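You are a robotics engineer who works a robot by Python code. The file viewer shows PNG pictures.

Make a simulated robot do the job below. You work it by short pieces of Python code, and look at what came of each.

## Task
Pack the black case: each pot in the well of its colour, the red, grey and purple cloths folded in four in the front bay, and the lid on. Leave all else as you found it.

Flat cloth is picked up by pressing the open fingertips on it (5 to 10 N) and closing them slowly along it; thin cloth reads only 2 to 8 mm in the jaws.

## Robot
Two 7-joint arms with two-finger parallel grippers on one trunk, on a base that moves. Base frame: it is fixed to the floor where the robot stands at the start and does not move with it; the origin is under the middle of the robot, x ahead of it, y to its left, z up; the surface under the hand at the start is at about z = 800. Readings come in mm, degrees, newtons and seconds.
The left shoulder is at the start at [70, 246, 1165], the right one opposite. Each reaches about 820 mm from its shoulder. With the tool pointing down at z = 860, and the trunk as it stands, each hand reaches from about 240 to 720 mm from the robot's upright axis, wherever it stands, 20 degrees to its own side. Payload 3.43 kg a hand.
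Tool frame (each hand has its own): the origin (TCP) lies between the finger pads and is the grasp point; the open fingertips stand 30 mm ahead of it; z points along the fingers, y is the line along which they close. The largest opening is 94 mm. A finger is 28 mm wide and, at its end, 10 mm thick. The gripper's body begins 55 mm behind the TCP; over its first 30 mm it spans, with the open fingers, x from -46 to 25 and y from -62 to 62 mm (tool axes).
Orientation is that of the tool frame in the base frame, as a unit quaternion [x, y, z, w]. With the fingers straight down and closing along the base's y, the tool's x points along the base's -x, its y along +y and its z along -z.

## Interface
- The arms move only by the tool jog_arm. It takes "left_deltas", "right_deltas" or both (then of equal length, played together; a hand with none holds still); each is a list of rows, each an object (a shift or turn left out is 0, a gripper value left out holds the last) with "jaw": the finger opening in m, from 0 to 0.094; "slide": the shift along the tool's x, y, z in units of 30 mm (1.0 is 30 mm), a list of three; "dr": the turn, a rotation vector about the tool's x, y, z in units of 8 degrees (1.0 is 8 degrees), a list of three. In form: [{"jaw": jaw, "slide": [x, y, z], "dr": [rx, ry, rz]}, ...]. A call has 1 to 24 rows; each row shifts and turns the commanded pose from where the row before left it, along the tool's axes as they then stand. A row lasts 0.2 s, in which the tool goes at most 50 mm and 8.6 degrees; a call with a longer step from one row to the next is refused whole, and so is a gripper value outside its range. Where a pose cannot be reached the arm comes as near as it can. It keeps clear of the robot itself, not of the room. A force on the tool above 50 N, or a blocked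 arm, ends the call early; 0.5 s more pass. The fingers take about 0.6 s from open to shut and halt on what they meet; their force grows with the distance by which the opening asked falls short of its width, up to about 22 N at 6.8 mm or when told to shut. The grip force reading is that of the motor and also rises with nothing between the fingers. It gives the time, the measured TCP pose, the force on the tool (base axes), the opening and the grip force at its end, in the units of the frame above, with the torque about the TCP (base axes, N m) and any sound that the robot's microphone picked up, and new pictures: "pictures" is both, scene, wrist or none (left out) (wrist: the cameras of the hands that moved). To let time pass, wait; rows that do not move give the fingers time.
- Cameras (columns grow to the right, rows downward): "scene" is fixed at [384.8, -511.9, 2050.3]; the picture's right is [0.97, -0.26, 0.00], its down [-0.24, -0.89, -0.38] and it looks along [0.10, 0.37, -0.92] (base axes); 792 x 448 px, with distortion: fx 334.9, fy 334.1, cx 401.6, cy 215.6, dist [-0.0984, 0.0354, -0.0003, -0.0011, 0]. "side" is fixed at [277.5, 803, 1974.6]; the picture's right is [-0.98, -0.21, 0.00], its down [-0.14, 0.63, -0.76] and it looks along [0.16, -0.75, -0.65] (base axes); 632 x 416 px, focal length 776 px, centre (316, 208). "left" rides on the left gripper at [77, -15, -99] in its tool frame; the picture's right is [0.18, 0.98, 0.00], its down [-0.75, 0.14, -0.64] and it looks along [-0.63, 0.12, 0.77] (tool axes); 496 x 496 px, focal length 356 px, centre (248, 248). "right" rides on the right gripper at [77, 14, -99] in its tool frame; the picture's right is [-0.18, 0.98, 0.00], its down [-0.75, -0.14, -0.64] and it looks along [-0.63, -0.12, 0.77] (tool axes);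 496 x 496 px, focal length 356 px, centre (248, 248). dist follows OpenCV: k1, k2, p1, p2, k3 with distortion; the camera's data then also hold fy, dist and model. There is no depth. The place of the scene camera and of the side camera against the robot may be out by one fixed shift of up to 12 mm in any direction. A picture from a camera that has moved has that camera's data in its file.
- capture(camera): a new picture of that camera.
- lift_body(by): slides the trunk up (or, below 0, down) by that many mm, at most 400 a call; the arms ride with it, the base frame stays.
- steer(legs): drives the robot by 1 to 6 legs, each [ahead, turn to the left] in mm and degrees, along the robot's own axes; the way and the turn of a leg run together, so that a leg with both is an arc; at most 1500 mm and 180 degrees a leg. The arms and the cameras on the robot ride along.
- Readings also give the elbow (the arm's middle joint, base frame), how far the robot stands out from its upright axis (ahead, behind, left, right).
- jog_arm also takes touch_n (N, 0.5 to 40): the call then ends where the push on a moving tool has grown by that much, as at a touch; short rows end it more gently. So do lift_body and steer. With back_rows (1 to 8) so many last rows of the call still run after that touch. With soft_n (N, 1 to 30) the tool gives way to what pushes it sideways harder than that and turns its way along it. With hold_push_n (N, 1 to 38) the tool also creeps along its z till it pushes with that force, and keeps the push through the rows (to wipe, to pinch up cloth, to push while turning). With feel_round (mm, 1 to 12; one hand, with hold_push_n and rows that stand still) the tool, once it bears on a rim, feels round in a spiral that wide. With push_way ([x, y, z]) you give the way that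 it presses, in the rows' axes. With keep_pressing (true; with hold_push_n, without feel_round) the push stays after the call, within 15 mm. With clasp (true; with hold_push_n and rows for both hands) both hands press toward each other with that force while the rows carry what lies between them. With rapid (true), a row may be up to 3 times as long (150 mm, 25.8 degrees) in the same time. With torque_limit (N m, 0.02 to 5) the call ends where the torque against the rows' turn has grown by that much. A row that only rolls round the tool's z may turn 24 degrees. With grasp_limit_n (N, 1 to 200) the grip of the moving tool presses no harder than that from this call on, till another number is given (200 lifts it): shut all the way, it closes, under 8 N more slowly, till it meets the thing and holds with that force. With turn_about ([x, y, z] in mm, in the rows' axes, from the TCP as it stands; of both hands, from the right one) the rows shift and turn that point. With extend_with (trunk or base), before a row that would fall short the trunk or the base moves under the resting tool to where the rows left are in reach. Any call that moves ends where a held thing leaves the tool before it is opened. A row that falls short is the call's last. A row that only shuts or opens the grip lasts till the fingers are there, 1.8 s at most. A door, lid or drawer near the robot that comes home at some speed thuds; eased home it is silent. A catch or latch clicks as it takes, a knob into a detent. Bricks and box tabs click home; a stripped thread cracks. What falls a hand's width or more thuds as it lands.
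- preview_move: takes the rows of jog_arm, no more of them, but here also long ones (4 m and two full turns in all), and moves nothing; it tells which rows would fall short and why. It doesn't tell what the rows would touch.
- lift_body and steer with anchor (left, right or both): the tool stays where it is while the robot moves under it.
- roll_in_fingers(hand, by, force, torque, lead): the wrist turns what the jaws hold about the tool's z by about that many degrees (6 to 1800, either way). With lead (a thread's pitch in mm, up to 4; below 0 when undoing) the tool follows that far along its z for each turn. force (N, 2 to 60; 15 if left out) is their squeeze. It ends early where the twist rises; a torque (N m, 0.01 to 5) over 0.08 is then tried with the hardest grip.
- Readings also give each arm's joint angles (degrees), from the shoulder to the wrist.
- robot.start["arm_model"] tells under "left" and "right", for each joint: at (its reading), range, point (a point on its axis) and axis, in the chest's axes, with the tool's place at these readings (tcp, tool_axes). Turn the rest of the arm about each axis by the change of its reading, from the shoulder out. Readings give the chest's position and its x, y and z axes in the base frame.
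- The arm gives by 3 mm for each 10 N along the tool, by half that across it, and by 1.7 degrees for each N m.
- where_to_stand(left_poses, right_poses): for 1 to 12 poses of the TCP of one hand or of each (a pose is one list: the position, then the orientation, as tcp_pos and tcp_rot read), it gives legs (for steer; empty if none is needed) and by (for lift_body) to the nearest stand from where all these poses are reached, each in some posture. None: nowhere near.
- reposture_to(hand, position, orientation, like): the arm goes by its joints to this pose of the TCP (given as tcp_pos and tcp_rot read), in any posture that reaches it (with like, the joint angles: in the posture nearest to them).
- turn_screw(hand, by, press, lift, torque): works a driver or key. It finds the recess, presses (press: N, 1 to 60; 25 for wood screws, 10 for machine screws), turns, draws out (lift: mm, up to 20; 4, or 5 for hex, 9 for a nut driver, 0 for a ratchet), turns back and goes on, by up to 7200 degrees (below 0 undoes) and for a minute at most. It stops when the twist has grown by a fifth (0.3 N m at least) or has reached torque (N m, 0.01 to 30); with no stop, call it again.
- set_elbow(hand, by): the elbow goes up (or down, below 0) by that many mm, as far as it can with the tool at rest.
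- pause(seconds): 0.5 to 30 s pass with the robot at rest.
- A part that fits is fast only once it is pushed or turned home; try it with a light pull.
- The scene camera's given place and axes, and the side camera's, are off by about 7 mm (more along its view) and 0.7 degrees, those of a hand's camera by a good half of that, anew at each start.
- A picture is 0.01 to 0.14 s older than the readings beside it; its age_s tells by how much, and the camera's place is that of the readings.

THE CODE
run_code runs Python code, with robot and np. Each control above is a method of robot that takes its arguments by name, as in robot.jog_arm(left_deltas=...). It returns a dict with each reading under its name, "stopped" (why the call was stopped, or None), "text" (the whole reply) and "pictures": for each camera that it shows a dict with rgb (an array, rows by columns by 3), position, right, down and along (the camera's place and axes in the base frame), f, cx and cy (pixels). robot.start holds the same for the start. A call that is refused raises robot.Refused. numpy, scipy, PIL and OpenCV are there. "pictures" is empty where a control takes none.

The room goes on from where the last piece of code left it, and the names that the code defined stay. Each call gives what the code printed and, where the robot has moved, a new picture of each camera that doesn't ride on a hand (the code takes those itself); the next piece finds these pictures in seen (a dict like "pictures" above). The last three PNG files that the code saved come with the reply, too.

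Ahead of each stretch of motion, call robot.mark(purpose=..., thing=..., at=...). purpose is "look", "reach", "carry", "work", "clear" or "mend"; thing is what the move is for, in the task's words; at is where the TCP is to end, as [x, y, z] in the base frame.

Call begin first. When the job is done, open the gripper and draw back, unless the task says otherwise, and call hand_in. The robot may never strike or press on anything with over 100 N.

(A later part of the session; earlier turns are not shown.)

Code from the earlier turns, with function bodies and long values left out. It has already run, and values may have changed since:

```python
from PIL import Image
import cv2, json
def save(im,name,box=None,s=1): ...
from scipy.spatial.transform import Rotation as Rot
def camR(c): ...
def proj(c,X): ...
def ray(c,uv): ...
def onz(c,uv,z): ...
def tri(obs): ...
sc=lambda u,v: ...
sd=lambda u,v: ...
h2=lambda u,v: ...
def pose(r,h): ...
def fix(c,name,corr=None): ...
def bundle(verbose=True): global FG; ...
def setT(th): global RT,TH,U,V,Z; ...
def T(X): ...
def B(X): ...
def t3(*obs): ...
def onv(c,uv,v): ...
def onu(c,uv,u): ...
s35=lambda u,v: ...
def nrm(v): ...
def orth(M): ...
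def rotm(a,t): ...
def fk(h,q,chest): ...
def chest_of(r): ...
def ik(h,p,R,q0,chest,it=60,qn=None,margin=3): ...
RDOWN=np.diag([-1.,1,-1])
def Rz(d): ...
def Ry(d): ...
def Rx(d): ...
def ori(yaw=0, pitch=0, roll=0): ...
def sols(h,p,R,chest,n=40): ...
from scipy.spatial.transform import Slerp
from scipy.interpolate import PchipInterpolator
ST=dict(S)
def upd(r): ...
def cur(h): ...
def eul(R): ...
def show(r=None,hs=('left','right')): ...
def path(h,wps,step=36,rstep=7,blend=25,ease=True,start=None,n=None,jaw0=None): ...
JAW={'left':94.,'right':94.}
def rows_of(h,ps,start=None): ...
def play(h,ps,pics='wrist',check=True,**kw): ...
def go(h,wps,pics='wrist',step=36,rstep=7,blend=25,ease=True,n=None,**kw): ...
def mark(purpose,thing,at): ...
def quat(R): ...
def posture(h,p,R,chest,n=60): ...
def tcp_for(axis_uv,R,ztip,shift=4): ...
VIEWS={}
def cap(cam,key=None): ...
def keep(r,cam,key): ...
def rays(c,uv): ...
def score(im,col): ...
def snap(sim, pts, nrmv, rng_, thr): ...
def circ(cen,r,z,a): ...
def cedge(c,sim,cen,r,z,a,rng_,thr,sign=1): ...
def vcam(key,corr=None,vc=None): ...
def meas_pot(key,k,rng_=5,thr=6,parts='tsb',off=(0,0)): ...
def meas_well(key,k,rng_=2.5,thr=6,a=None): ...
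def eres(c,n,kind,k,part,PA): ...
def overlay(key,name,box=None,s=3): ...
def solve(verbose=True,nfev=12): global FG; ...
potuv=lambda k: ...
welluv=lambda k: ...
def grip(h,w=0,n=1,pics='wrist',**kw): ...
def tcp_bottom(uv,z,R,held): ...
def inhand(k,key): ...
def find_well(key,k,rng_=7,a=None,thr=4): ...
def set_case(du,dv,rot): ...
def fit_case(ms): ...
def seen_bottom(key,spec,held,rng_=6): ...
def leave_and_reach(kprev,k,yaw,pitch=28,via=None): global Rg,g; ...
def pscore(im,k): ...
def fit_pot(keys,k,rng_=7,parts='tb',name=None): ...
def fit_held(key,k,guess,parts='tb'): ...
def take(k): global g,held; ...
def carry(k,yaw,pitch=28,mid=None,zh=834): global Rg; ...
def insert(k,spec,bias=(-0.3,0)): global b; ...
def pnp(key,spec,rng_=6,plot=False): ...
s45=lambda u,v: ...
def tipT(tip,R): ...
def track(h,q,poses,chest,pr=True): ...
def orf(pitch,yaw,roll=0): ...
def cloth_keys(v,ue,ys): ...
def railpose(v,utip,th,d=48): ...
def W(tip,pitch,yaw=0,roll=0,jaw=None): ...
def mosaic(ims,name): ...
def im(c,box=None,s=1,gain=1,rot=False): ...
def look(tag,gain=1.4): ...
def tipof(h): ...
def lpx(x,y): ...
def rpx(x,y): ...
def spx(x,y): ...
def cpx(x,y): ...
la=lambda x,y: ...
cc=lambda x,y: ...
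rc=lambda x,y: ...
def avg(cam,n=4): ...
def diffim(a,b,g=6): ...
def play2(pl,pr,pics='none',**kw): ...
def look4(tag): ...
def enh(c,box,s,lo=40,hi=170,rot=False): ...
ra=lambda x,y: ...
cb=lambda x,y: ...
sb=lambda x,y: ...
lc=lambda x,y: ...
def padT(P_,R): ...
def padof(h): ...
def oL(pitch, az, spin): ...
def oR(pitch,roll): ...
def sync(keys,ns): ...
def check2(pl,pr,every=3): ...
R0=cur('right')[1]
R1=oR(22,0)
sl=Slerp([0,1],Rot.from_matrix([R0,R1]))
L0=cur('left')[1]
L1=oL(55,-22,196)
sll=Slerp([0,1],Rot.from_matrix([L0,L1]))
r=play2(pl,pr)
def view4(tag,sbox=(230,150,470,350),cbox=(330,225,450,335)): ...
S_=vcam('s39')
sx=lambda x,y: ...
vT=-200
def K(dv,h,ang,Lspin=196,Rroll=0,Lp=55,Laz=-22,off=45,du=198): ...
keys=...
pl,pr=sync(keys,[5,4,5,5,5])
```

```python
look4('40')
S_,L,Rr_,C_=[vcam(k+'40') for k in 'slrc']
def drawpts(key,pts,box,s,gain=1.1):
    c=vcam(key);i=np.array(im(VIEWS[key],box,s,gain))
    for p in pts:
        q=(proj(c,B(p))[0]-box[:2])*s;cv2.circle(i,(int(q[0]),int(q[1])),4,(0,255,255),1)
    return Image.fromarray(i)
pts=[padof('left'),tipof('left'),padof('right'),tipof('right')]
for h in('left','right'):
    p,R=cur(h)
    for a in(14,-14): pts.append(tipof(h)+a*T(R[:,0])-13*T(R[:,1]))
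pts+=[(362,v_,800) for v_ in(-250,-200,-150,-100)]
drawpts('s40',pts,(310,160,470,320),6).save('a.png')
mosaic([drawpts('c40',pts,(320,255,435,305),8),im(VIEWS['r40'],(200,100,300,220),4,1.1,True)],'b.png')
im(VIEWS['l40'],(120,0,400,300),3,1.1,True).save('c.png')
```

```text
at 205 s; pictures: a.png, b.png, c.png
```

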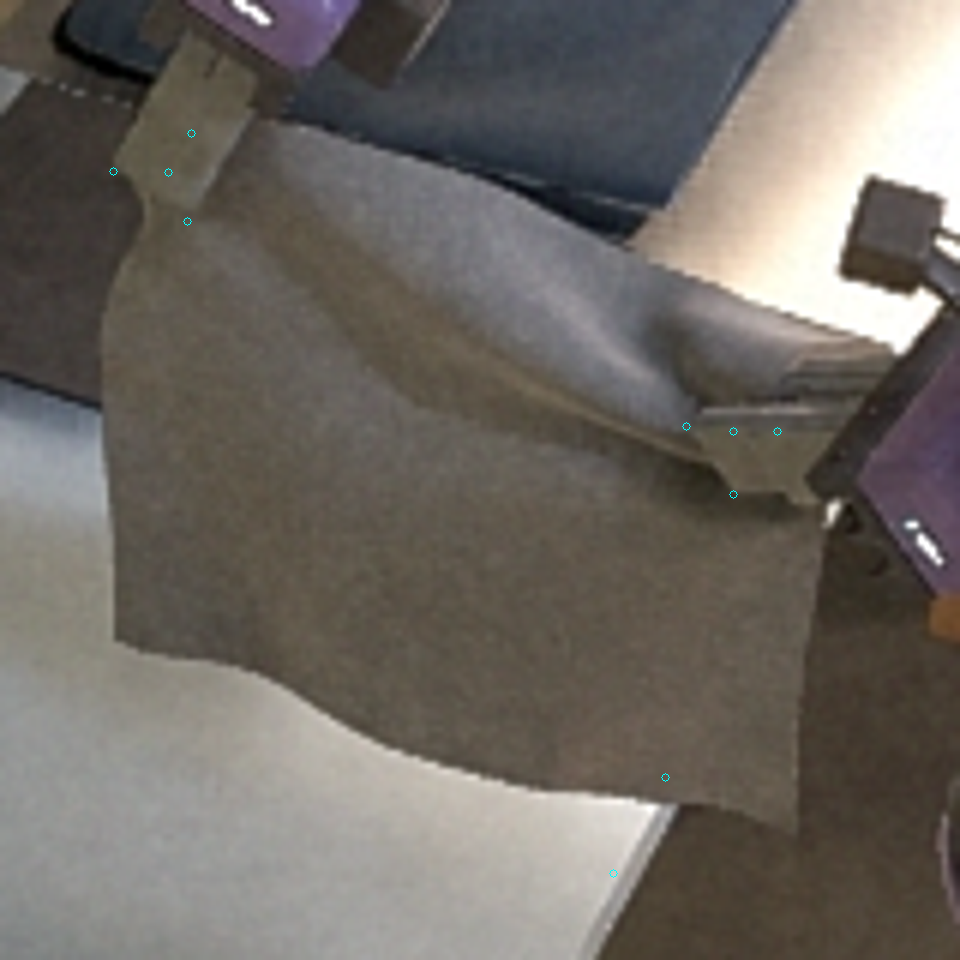

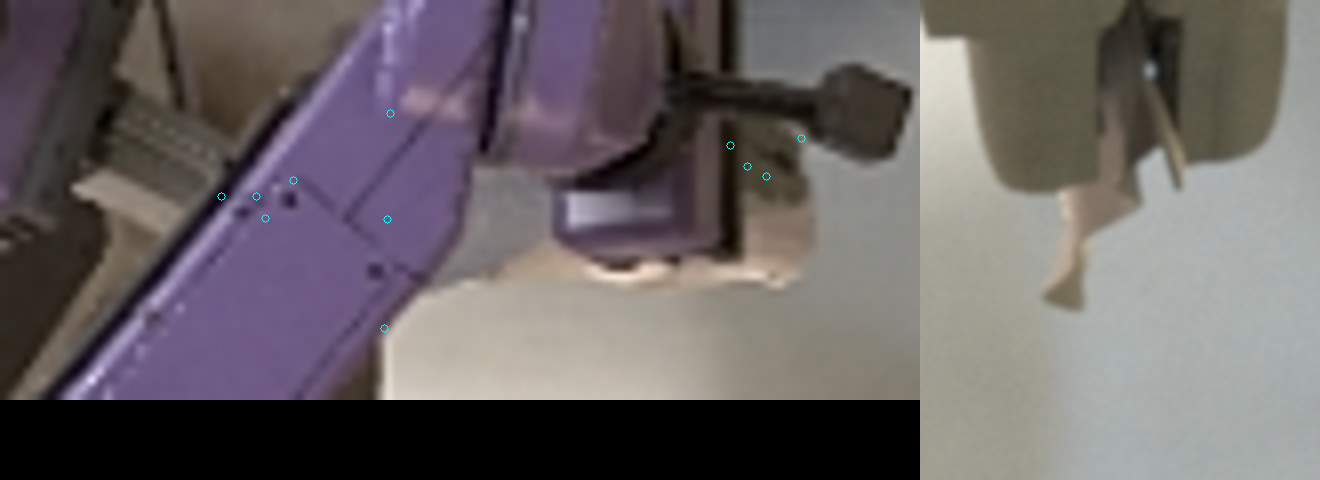

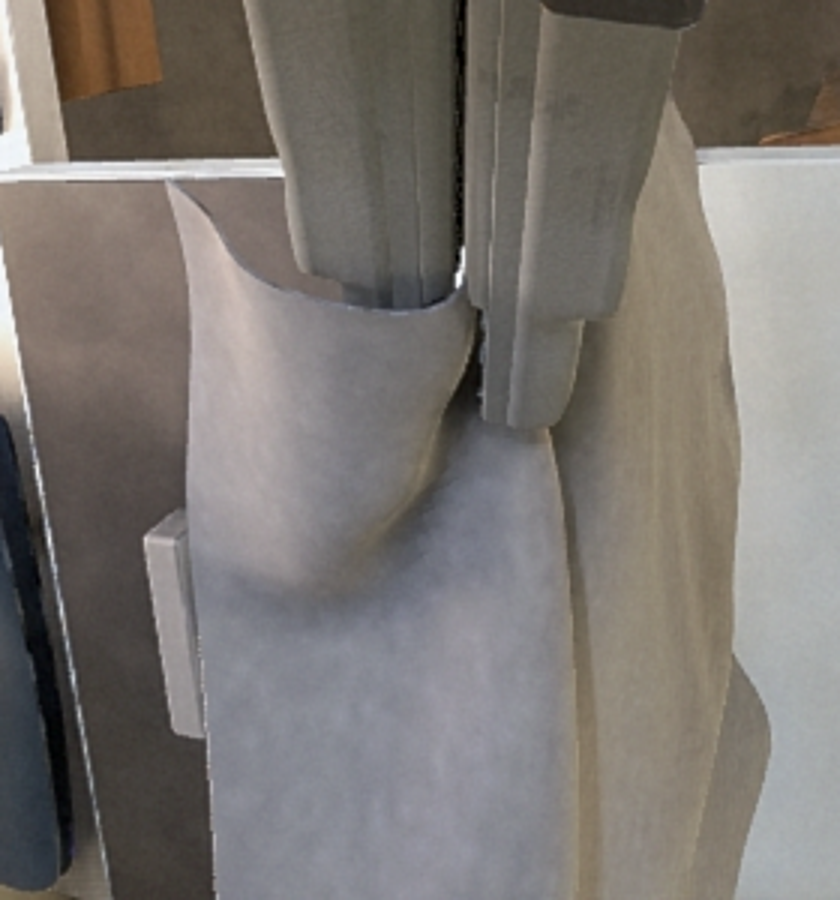

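```python
print('far bottom',t3((S_,(310+115/6,160+638/6)),(Rr_,(300-(1083-920)/4,220-308/4)),(C_,(320+785/8,255+283/8))))
print('far bottom',t3((S_,(310+115/6,160+638/6)),(Rr_,(300-(1045-920)/4,220-295/4))))
for v_ in(-170,-185,-200): print(v_,onv(S_,(310+795/6,160+835/6),v_),onv(S_,(310+115/6,160+638/6),v_))
print('corner1',t3((S_,(310+893/6,160+355/6)),(L,(400-167/3,300-180/3)),(C_,(320+72/8,255+187/8))))
print('corner4',[T(onz(Rr_,(300-(1182-920)/4,220-190/4),z)) for z in(1085,1075,1065)])
```

```text
far bottom (array([ 545.3, -185.9,  842.2]), [array([-0.5,  0.2]), array([2.8, 2.8]), array([ 0.7, -0.5])])
far bottom (array([ 545.1, -191.5,  838.1]), [array([ 0.8, -0. ]), array([-1. , -1.4])])
-170 [ 295.8 -170.   880. ] [ 536.9 -170.   860.6]
-185 [ 299.2 -185.   863.9] [ 543.9 -185.   844.3]
-200 [ 302.6 -200.   847.8] [ 550.8 -200.   827.9]
corner1 (array([ 292.3, -189.1, 1079.2]), [array([ 1.7, -3.6]), array([-3.2, 52.8]), array([ 4.7, -1.2])])
corner4 [array([ 545.8, -183.6, 1085. ]), array([ 545. , -182.4, 1075. ]), array([ 544.1, -181.2, 1065. ])]
at 205 s; pictures: none, as the robot has not moved
```

```python
def K(dv,h,ang,Lspin=196,Rroll=0,Lp=55,Laz=-22,off=55,du=205):
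    PL=np.array([331,vT+dv,802+h]);a=np.radians(ang)
    return (PL,oL(Lp,Laz,Lspin),PL+[du,off*np.sin(a),off*np.cos(a)],oR(22,Rroll))
vT=-206
keys=[K(0,186,0),K(28,170,8,Rroll=-4),K(80,143,25,Laz=-14,Lspin=198,Rroll=-12),K(125,102,38,Laz=-6,Lspin=200,Rroll=-18),K(150,72,42,Laz=-2,Lspin=200,Rroll=-18)]
pl,pr=sync(keys,[5,4,5,5,5])
mark('work','grey cloth',pr[-1][0])
r=play2(pl,pr);show(r)
look4('41');view4('41',(240,200,460,390),(330,205,450,315))
```

```text
t 211.5 stopped: None {}
left tcp [323.8 -55.2 880.6] z [0.82, -0.03, -0.57] y [0.16, -0.95, 0.28] gap 5.8 gf 21.6 F [1.2 3.2 0.9] q [104.6, -7.2, 64.7, 112.8, 9.5, 96.0, 111.1] elb [ 194.4  239.9 1156. ] chest z 1096.6
right tcp [532.4 -15.  924.1] z [0.38, -0.28, -0.88] y [-0.0, -0.95, 0.31] gap 6.0 gf 21.8 F [1.3 1.5 3. ] q [117.3, 14.8, 50.2, 81.0, -59.1, -88.1, -83.8] elb [ 299.8 -230.7 1211. ] chest z 1096.6
at 212 s; pictures: scene, side, a.png, b.png
```

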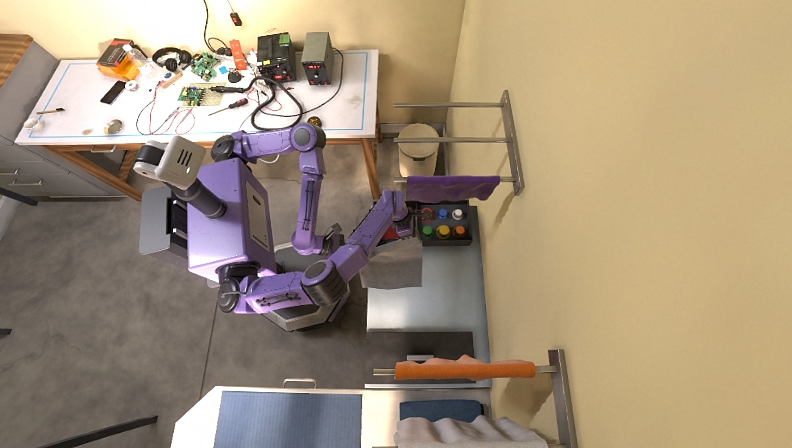

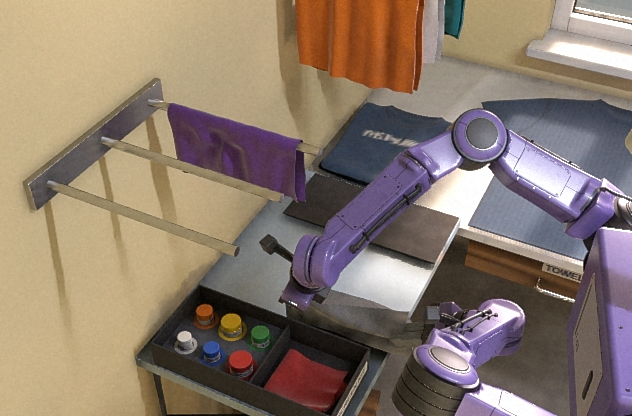

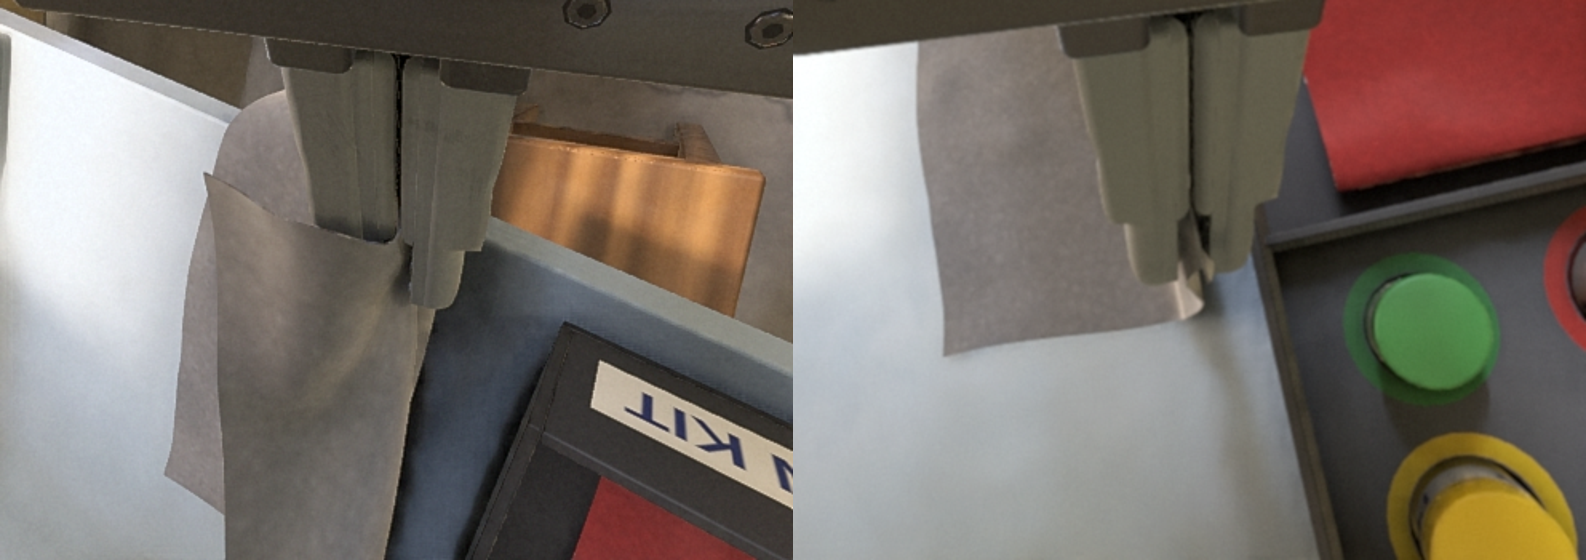

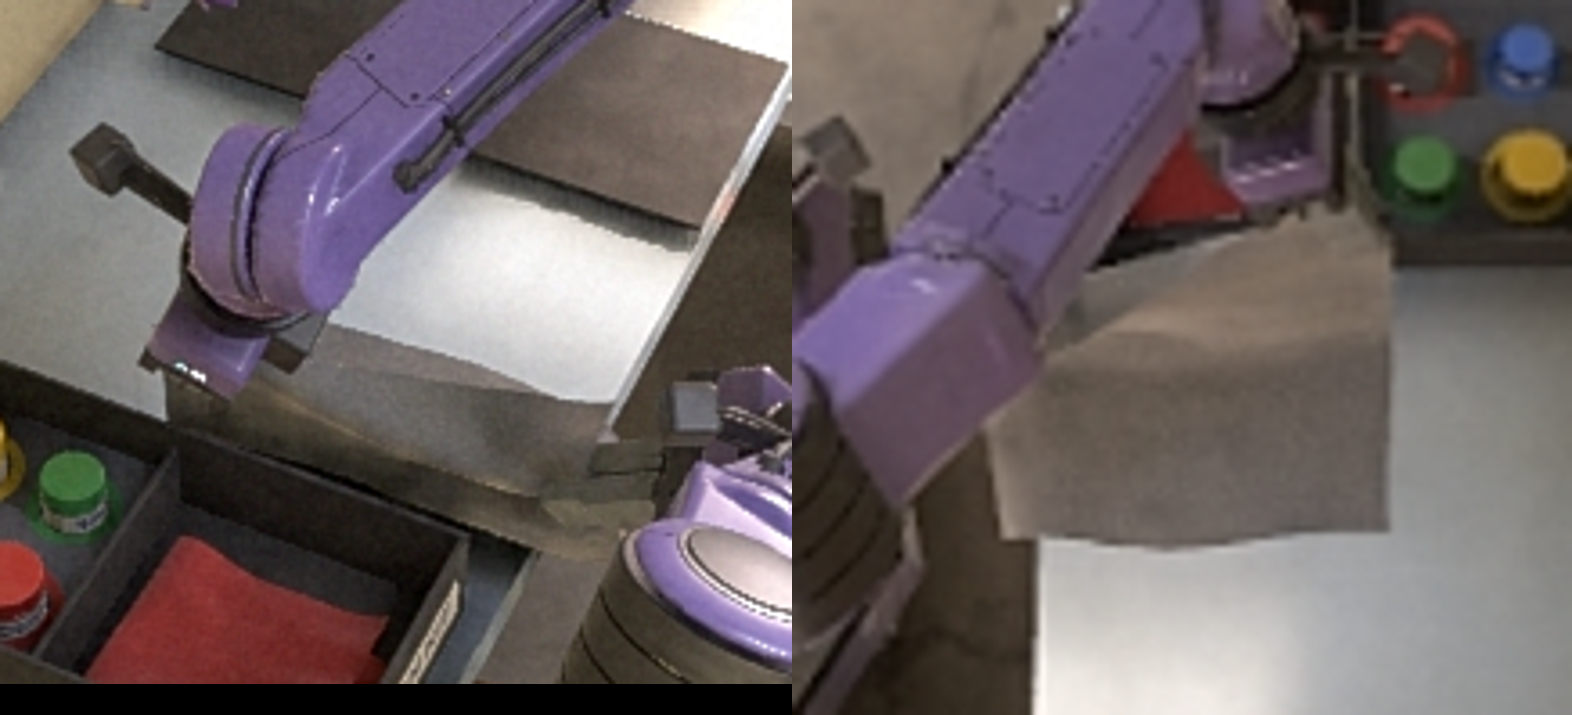

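```python
S_,L,Rr_,C_=[vcam(k+'41') for k in 'slrc']
cx=lambda x,y:(330+(x-792)/6.5,205+y/6.5);rx=lambda x,y:(496-(x-793)/1.6,350-y/1.6);lx=lambda x,y:(496-x/1.6,350-y/1.6)
print('far tail corner',t3((C_,cx(1388,528)),(Rr_,rx(945,355)),(L,lx(165,474))))
for uv in[(1388,528),(1280,535),(1170,548),(1040,538),(1003,537)]: print(T(onz(C_,cx(*uv),802)))
print('far edge',T(onz(Rr_,rx(1150,322),803)),'tail at table edge',T(onz(L,lx(226,124),802)))
print('case', T(onz(L,lx(565,323),801)),T(onz(L,lx(543,430),857)))
```

```text
far tail corner (array([ 557. , -165.4,  803. ]), [array([-0.2, -0.1]), array([ 2.1, -1.6]), array([-1.5,  0.3])])
[ 557.8 -165.6  802. ]
[ 497. -169.  802.]
[ 435.1 -176.   802. ]
[ 361.8 -170.1  802. ]
[ 340.8 -169.5  802. ]
far edge [559.7 -65.8 803. ] tail at table edge [ 360.  -168.5  802. ]
case [378.2 -12.6 801. ] [380.4  -8.9 857. ]
at 212 s; pictures: none, as the robot has not moved
```

```python
def F2(pl_,pr_,spin,roll,Lp): return (np.array([330,*pl_]),oL(Lp,-2,spin),np.array([537,*pr_]),oR(22,roll))
keys=[F2((-54,867),(-52,921),178,0,58),F2((-80,856),(-111,900),148,22,62),F2((-97,839),(-143,866),120,38,67),F2((-105,824),(-157,836),100,46,70)]
pl,pr=sync(keys,[5,6,6,6]);check2(pl,pr,8)
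mark('work','grey cloth',pr[-1][0])
r=play2(pl,pr);show(r)
look4('42');view4('42',(240,200,460,390),(330,205,450,315))
```

```text
pad distance [212 213 213 214 214 214 214 214 214 214 214 214 214 214 214 214 214 214 214 214 214 214 214]
left max step 6 mm 5.0 deg
    [106  -8  64 113  10  95 108] 0.0 elb [ 194.  236. 1161.] wr [166. -50. 986.]
    [114 -20  57 110  14  91  86] 0.0 elb [ 180.  176. 1191.] wr [156. -65. 958.]
    [ 97 -20  57 103  -8 107  34] 0.0 elb [ 196.  178. 1112.] wr [146. -91. 917.]
    [ 89 -20  57  99 -19 111   9] 0.0 elb [ 195.  179. 1074.] wr [142. -98. 892.]
right max step 12 mm 3.7 deg
    [118  18  51  84 -61 -85 -84] 0.0 elb [ 299. -248. 1213.] wr [ 461.   22. 1097.]
    [118  50  54 101 -74 -59 -96] 0.0 elb [ 267. -399. 1176.] wr [ 462. -140. 1089.]
    [ 105   69   59  103  -65  -35 -127] 0.0 elb [ 221. -467. 1114.] wr [ 462. -257. 1012.]
    [  93   72   65   99  -48  -28 -150] 0.0 elb [ 211. -475. 1091.] wr [ 462. -290.  965.]
t 217.3 stopped: None {}
left tcp [ 320.3 -105.   827.7] z [0.94, -0.03, -0.34] y [-0.34, -0.16, -0.93] gap 5.8 gf 21.9 F [1.6 4.5 1.8] q [90.3, -20.8, 56.3, 99.1, -16.8, 110.9, 10.3] elb [ 194.6  174.9 1080. ] chest z 1094.4
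right tcp [ 533.7 -163.8  842.1] z [0.38, 0.67, -0.64] y [-0.0, -0.69, -0.72] gap 5.8 gf 22.1 F [ 0.  -0.8  0.7] q [93.4, 71.9, 65.0, 99.2, -49.0, -28.2, -148.9] elb [ 210.9 -475.5 1089. ] chest z 1094.4
at 218 s; pictures: scene, side, a.png, b.png
```

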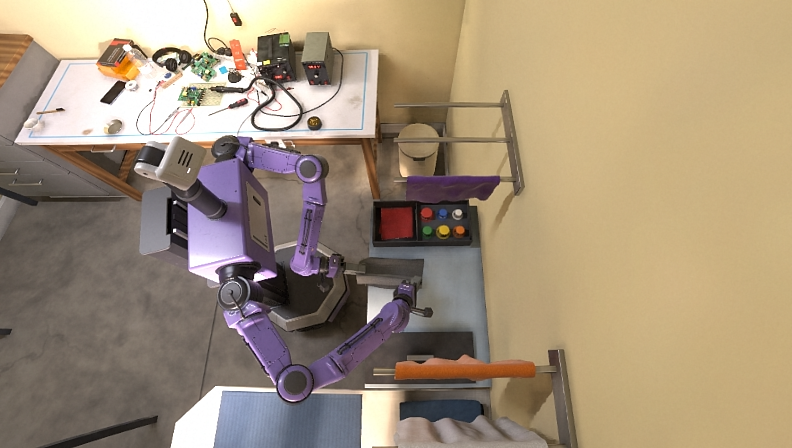

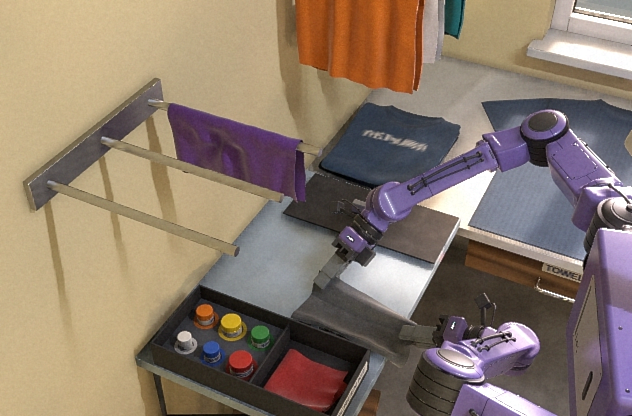

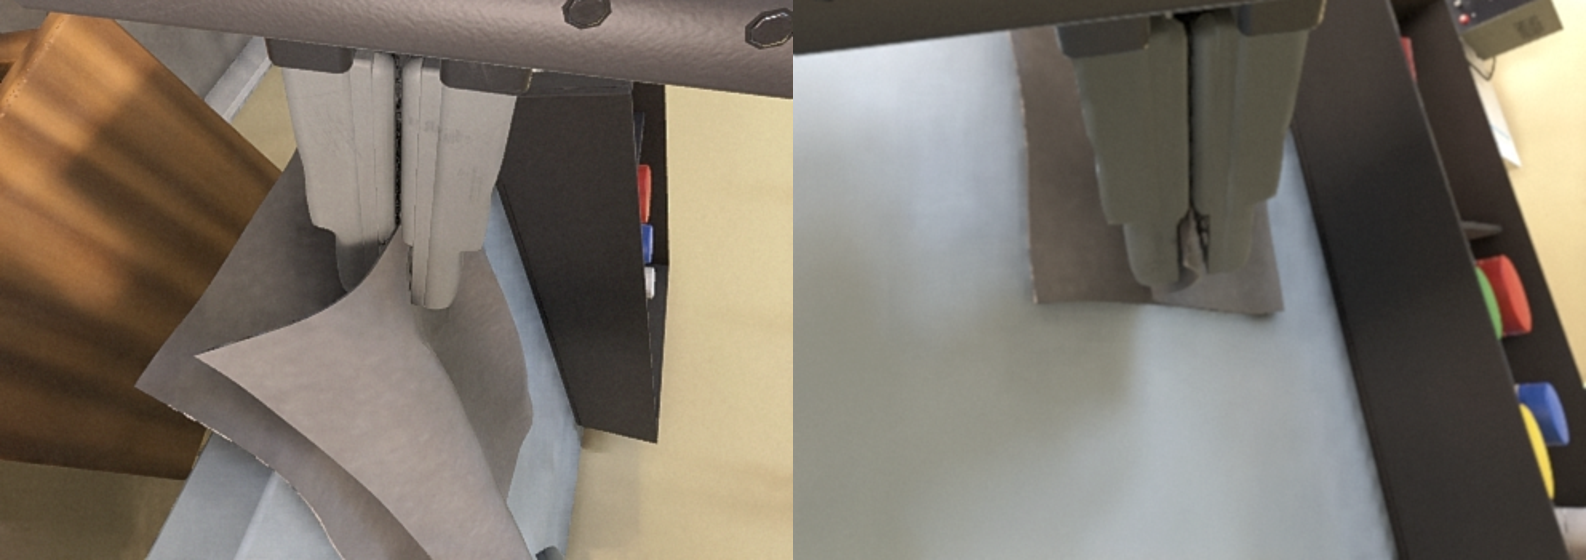

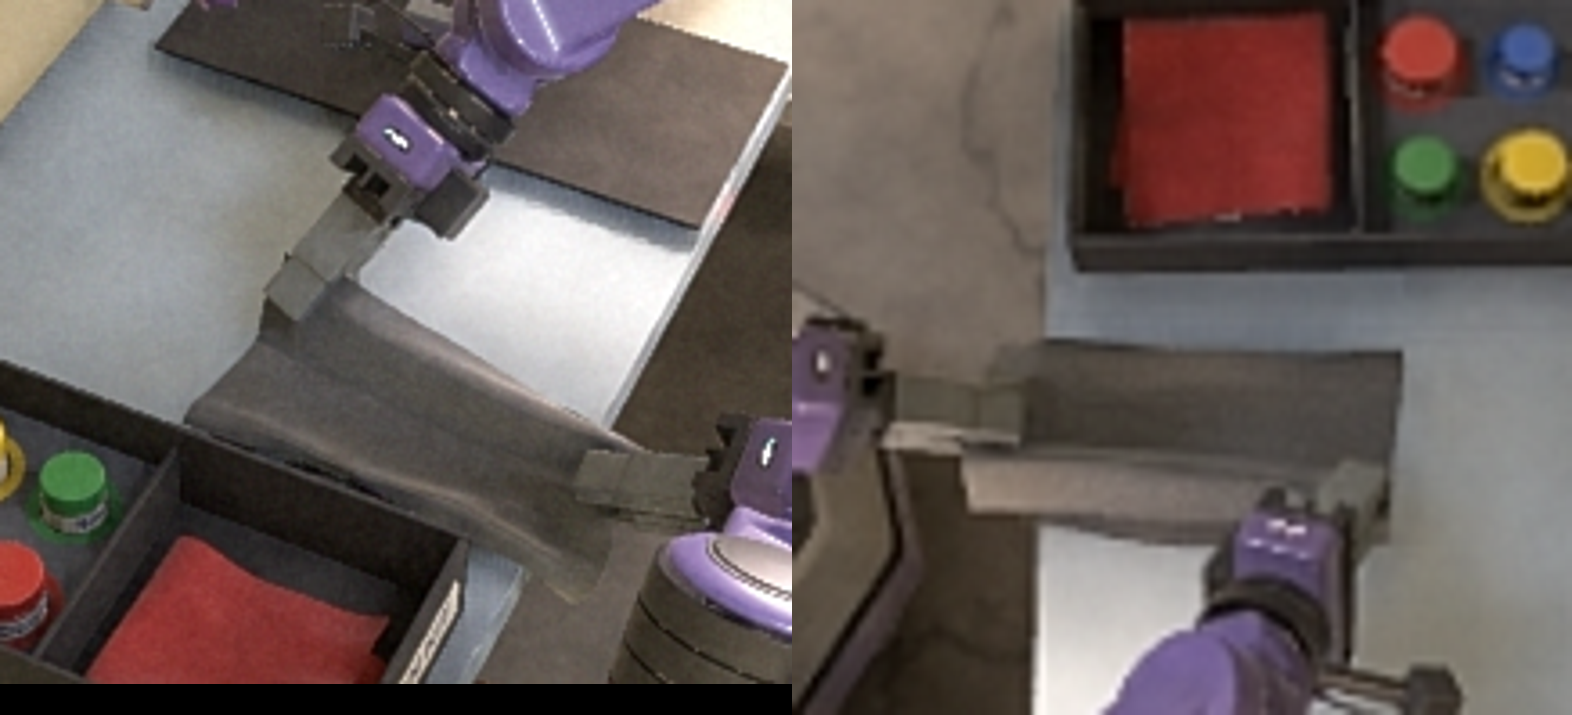

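```python
pL,RL=cur('left');pR,RR=cur('right')
mark('clear','grey cloth',(442,-230,1040))
r=upd(robot.jog_arm(left_deltas=[{'jaw':0.018}],right_deltas=[{'jaw':0.017}],pictures='none'));JAW.update(left=18,right=17)
Lg=oL(88,0,90)
pl=path('left',[(pL-T(RL[:,2])*14+[-8,0,-3],RL,18),(tipT((306,-108,815),oL(80,0,92)),oL(80,0,92),24),(tipT((300,-110,800),Lg),Lg,52)],step=9,blend=6)
Rp=ori(88,14)
pr=path('right',[(pR-T(RR[:,2])*38,RR,17),(np.array([500,-225,925.]),orf(15,150,30),45),(np.array([445,-235,1030.]),Rp,94)],step=24,rstep=7,blend=15)
print(len(pl),len(pr))
r=play2(pl,pr);show(r)
look4('43');view4('43',(240,200,460,390),(330,205,450,315))
```

```text
9 17
t 223.3 stopped: None {}
left tcp [ 269.3 -109.1  800.6] z [1.0, -0.0, -0.03] y [-0.03, -0.0, -1.0] gap 51.8 gf 0.1 F [2.9 5.5 2.1] q [52.5, -11.4, 60.3, 92.0, -80.0, 129.8, -30.3] elb [136.5 204.4 915. ] chest z 1096.4
right tcp [ 444.4 -235.9 1029.7] z [0.01, 0.25, -0.97] y [-1.0, 0.03, -0.01] gap 92.6 gf 0.1 F [ 0.  -0.9 -0.2] q [132.2, 74.4, 61.2, 105.2, -32.4, -107.5, -10.1] elb [ 183.1 -487.8 1155. ] chest z 1096.4
at 223 s; pictures: scene, side, a.png, b.png
```

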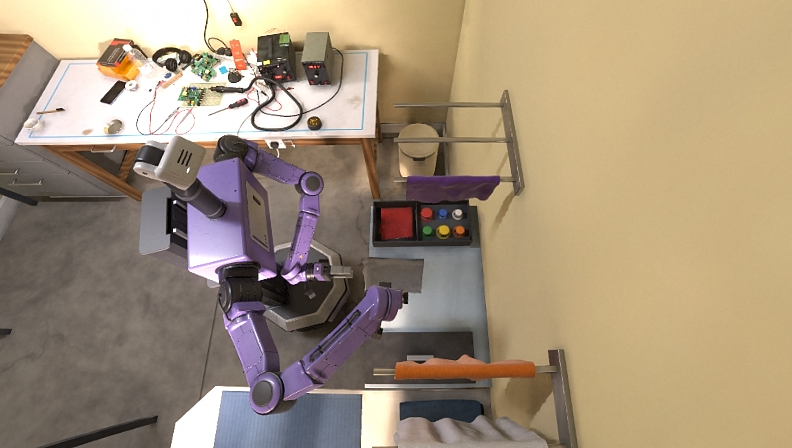

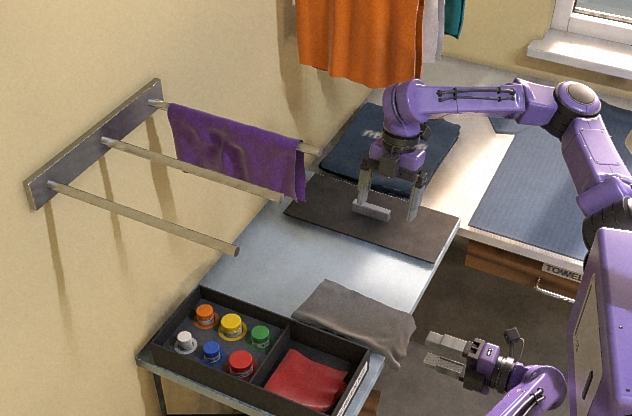

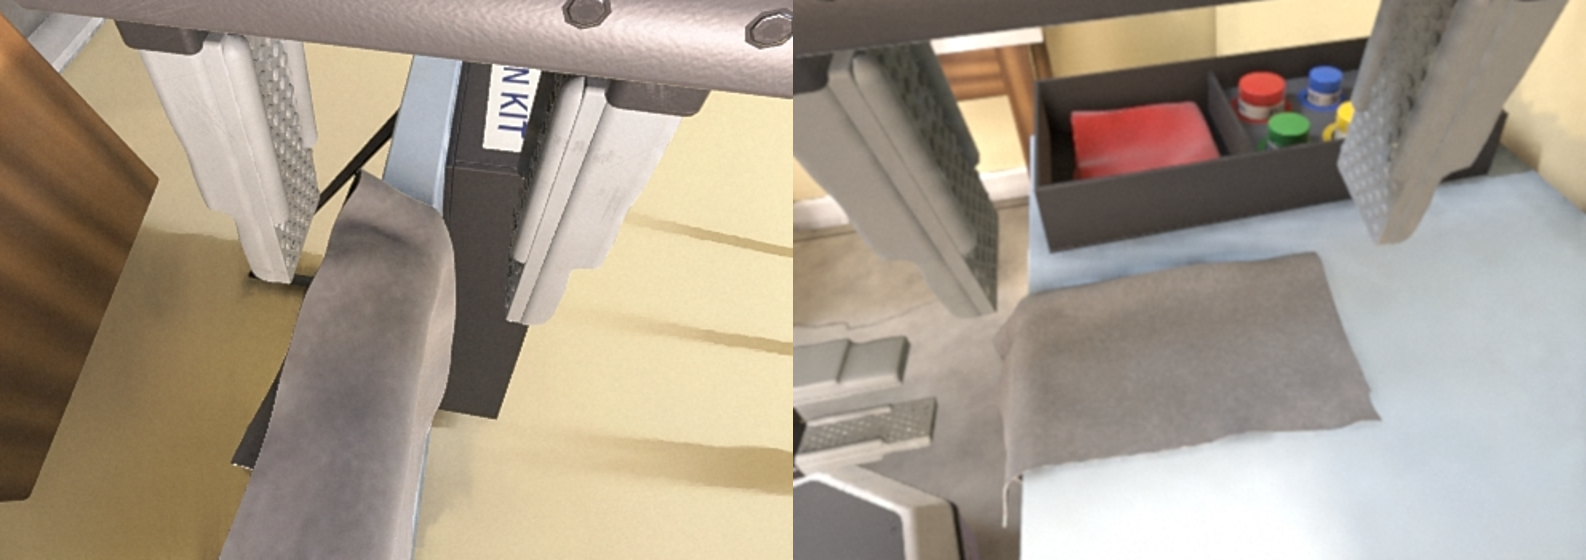

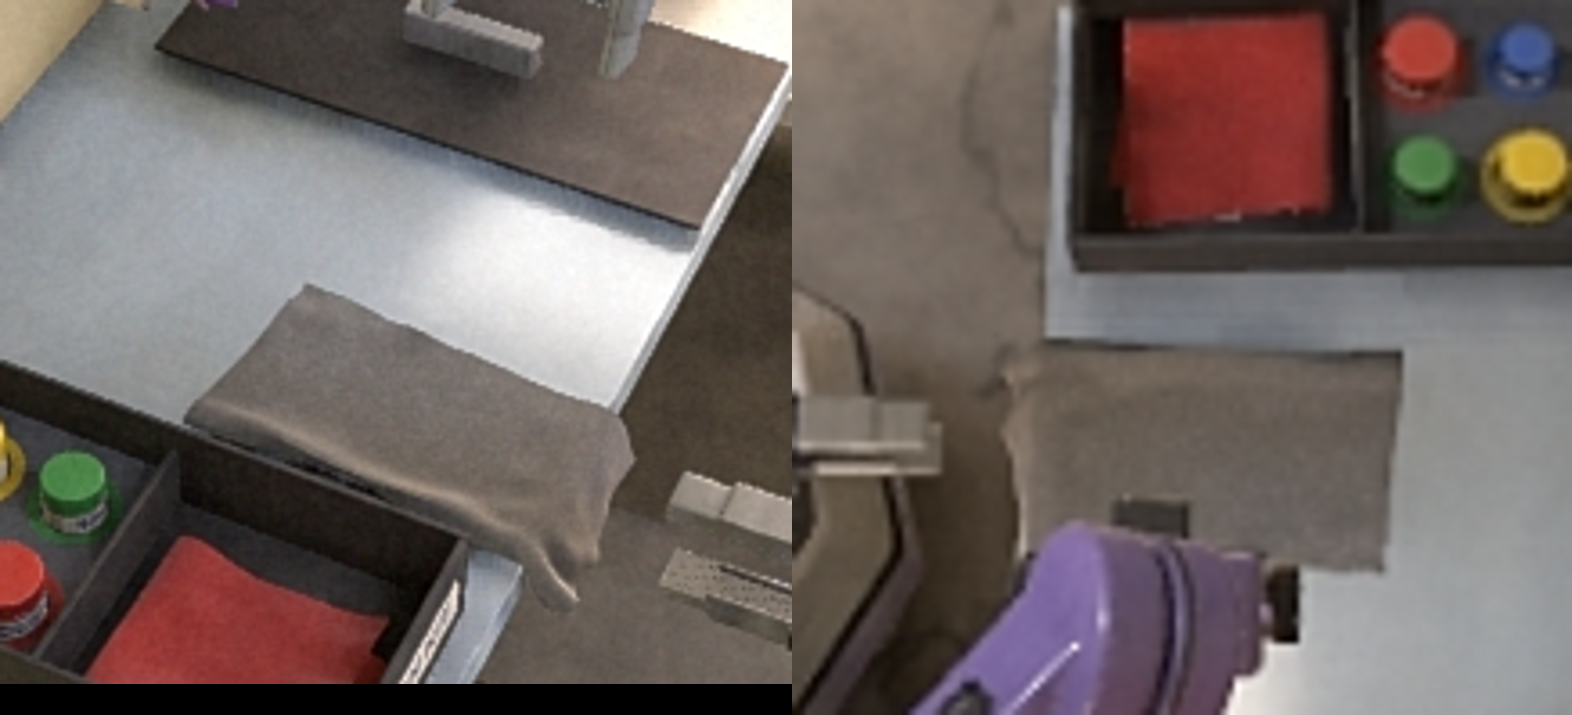

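```python
S_,L,Rr_,C_=[vcam(k+'43') for k in 'slrc']
sx=lambda x,y:(240+x/3.6,200+y/3.6)
print('under corner',t3((L,lx(232,463)),(Rr_,rx(1004,527))))
print('fold end',t3((L,lx(360,174)),(Rr_,rx(998,347)),(S_,sx(577,603))))
for uv in[(1380,420),(1316,252),(1022,475),(1030,295),(1200,440)]: print('on table',T(onz(Rr_,rx(*uv),804)))
print('table edge',T(onz(Rr_,rx(1021,540),800)),T(onz(Rr_,rx(1030,270),800)),onu(L,lx(447,90),361),onu(L,lx(402,90),361))
mosaic([im(VIEWS['l43'],(190,0,380,260),4,1.1,True),im(VIEWS['r43'],(320,0,420,200),5.2,1.1,True)],'a.png')
im(VIEWS['s43'],(365,300,470,385),12,1.2).save('b.png')
```

```text
under corner (array([ 338.7, -165.9,  756.6]), [array([ 17.3, -21.8]), array([ 0.7, 12.6])])
fold end (array([331.9, -62.6, 772.8]), [array([ 3.9, -4.2]), array([2.1, 2.2]), array([-0.4,  0.1])])
on table [ 550.2 -191.6  804. ]
on table [565.5 -65.  804. ]
on table [ 360.  -175.6  804. ]
on table [362.6 -53.4 804. ]
on table [ 453.2 -179.4  804. ]
table edge [ 359.3 -204.5  800. ] [361.5 -25.4 800. ] [361.   21.  796.8] [361.   17.8 775.2]
at 223 s; pictures: a.png, b.png
```

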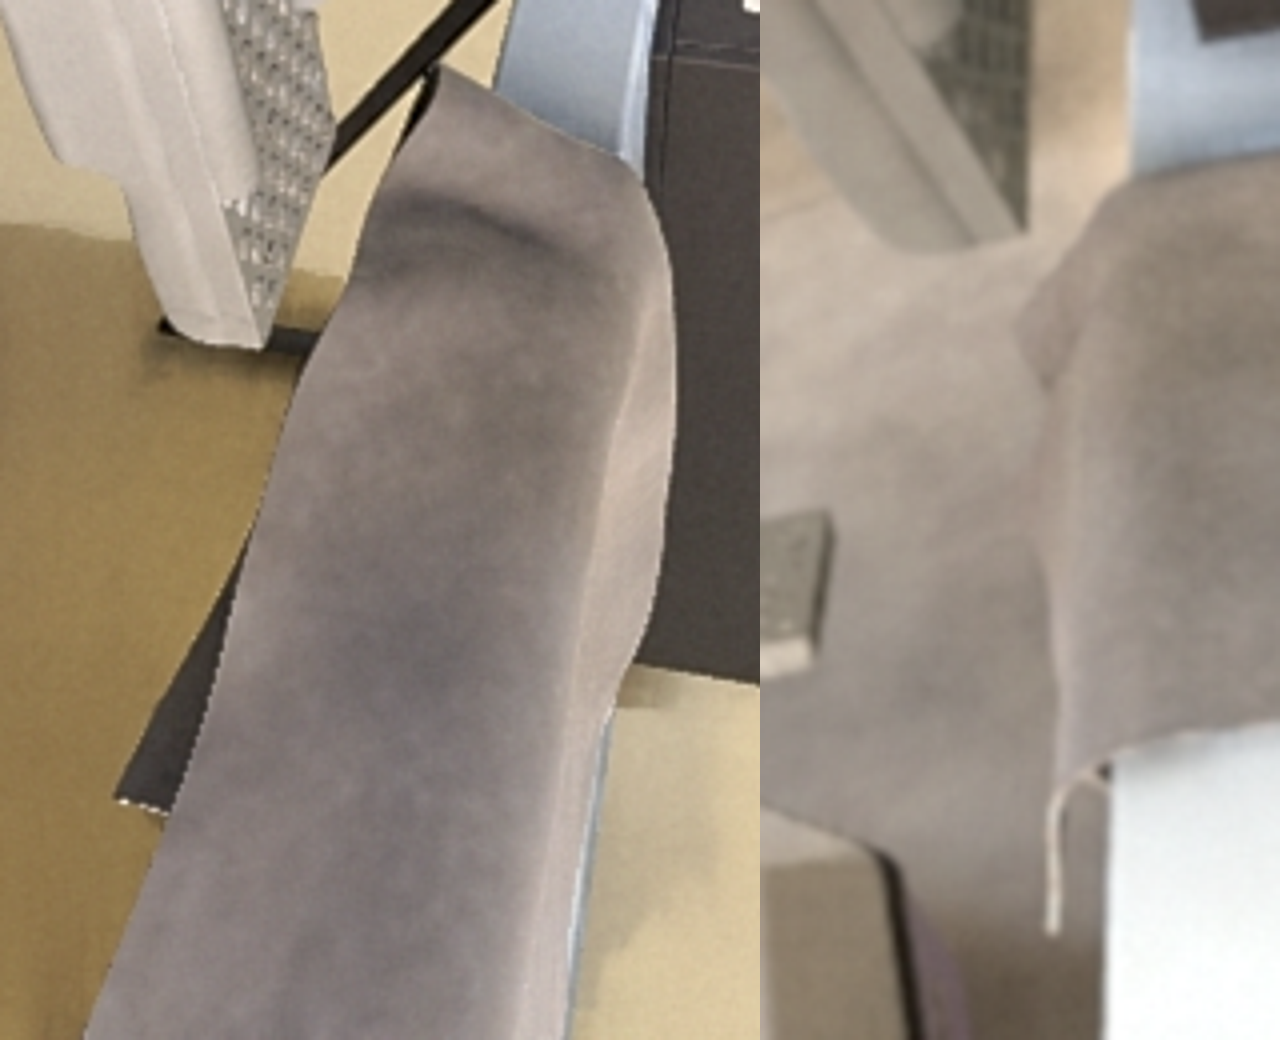

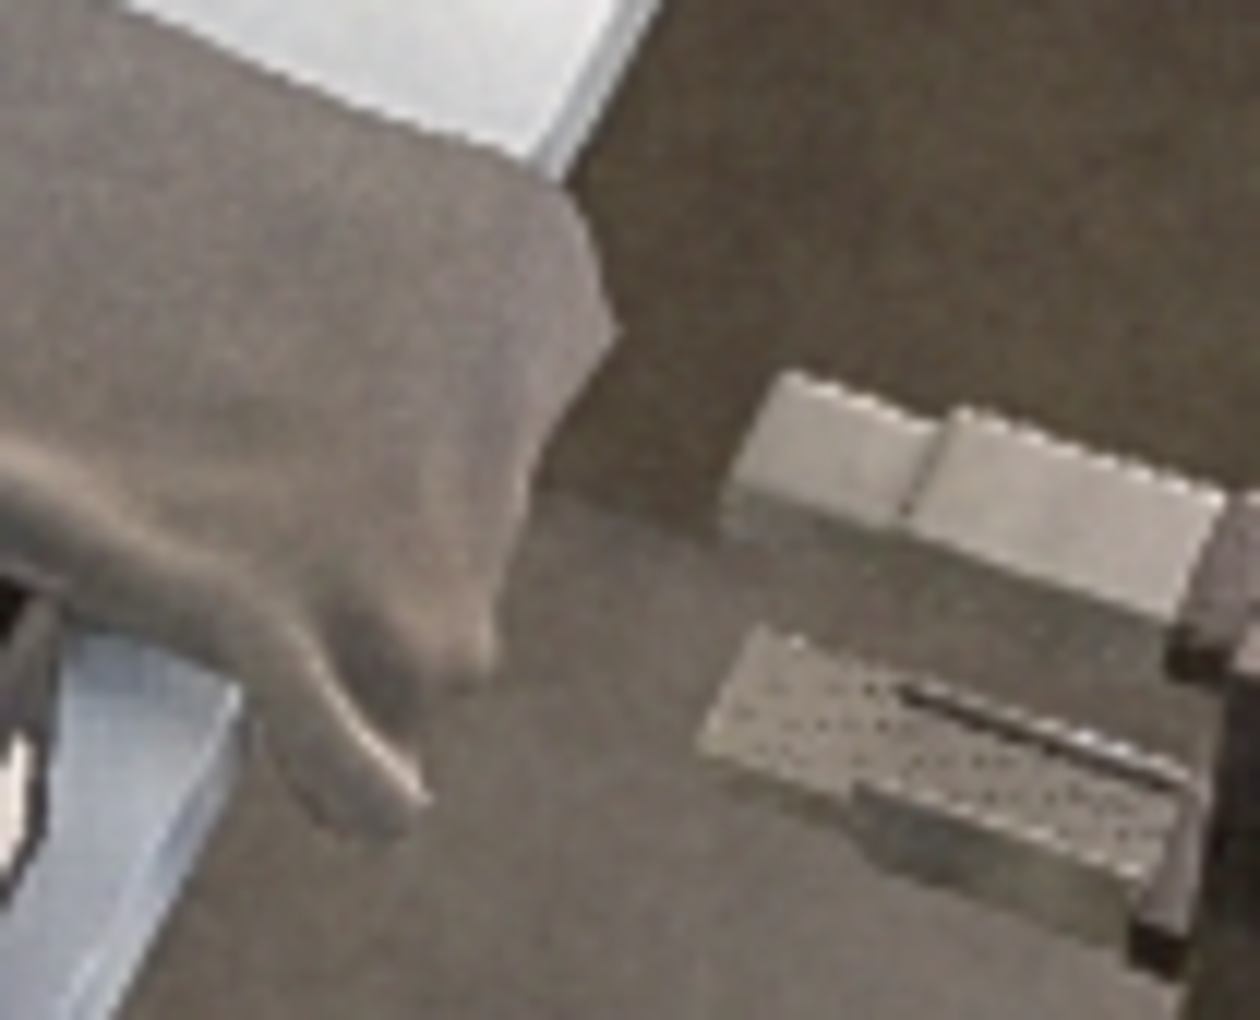

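```python
Lg=oL(90,0,90)
def SC(u,zl,gap): return (tipT((u,-116,zl+gap/2),Lg),Lg,gap)
mark('reach','grey cloth',SC(356,801,6)[0])
r=go('left',[SC(322,748,80),SC(382,749,80)],step=16,blend=8,pics='wrist');show(r,['left']);keep(r,'left','l44a')
assert not r['stopped']
r=go('left',[SC(376,761,78),SC(356,769,72),SC(355,788,56),SC(355,802,40)],step=7,blend=3,ease=False,pics='none');show(r,['left'])
look4('44')
mosaic([im(VIEWS['l44a'],(120,0,420,330),2.4,1.1,True),im(VIEWS['l44'],(120,0,420,330),2.4,1.1,True)],'a.png')
mosaic([im(VIEWS['s44'],(355,295,470,385),7,1.2),im(VIEWS['r44'],(290,0,460,200),3.2,1.1,True)],'b.png')
```

```text
t 225.2 stopped: None {}
left tcp [ 352.8 -116.5  789. ] z [1.0, -0.0, -0.01] y [-0.01, 0.0, -1.0] gap 80.4 gf 0.1 F [2.8 5.6 2.2] q [54.1, -14.2, 63.6, 76.6, -67.4, 110.4, -14.8] elb [142.1 190.3 924. ] chest z 1095.8
t 227.1 stopped: None {}
left tcp [ 325.1 -116.   822. ] z [1.0, -0.0, 0.01] y [0.01, -0.0, -1.0] gap 40.3 gf 0.0 F [2.9 5.4 1.4] q [56.3, -12.3, 64.6, 86.5, -72.0, 118.9, -23.8] elb [148.4 202.3 931. ] chest z 1095.9
at 227 s; pictures: scene, side, a.png, b.png
```

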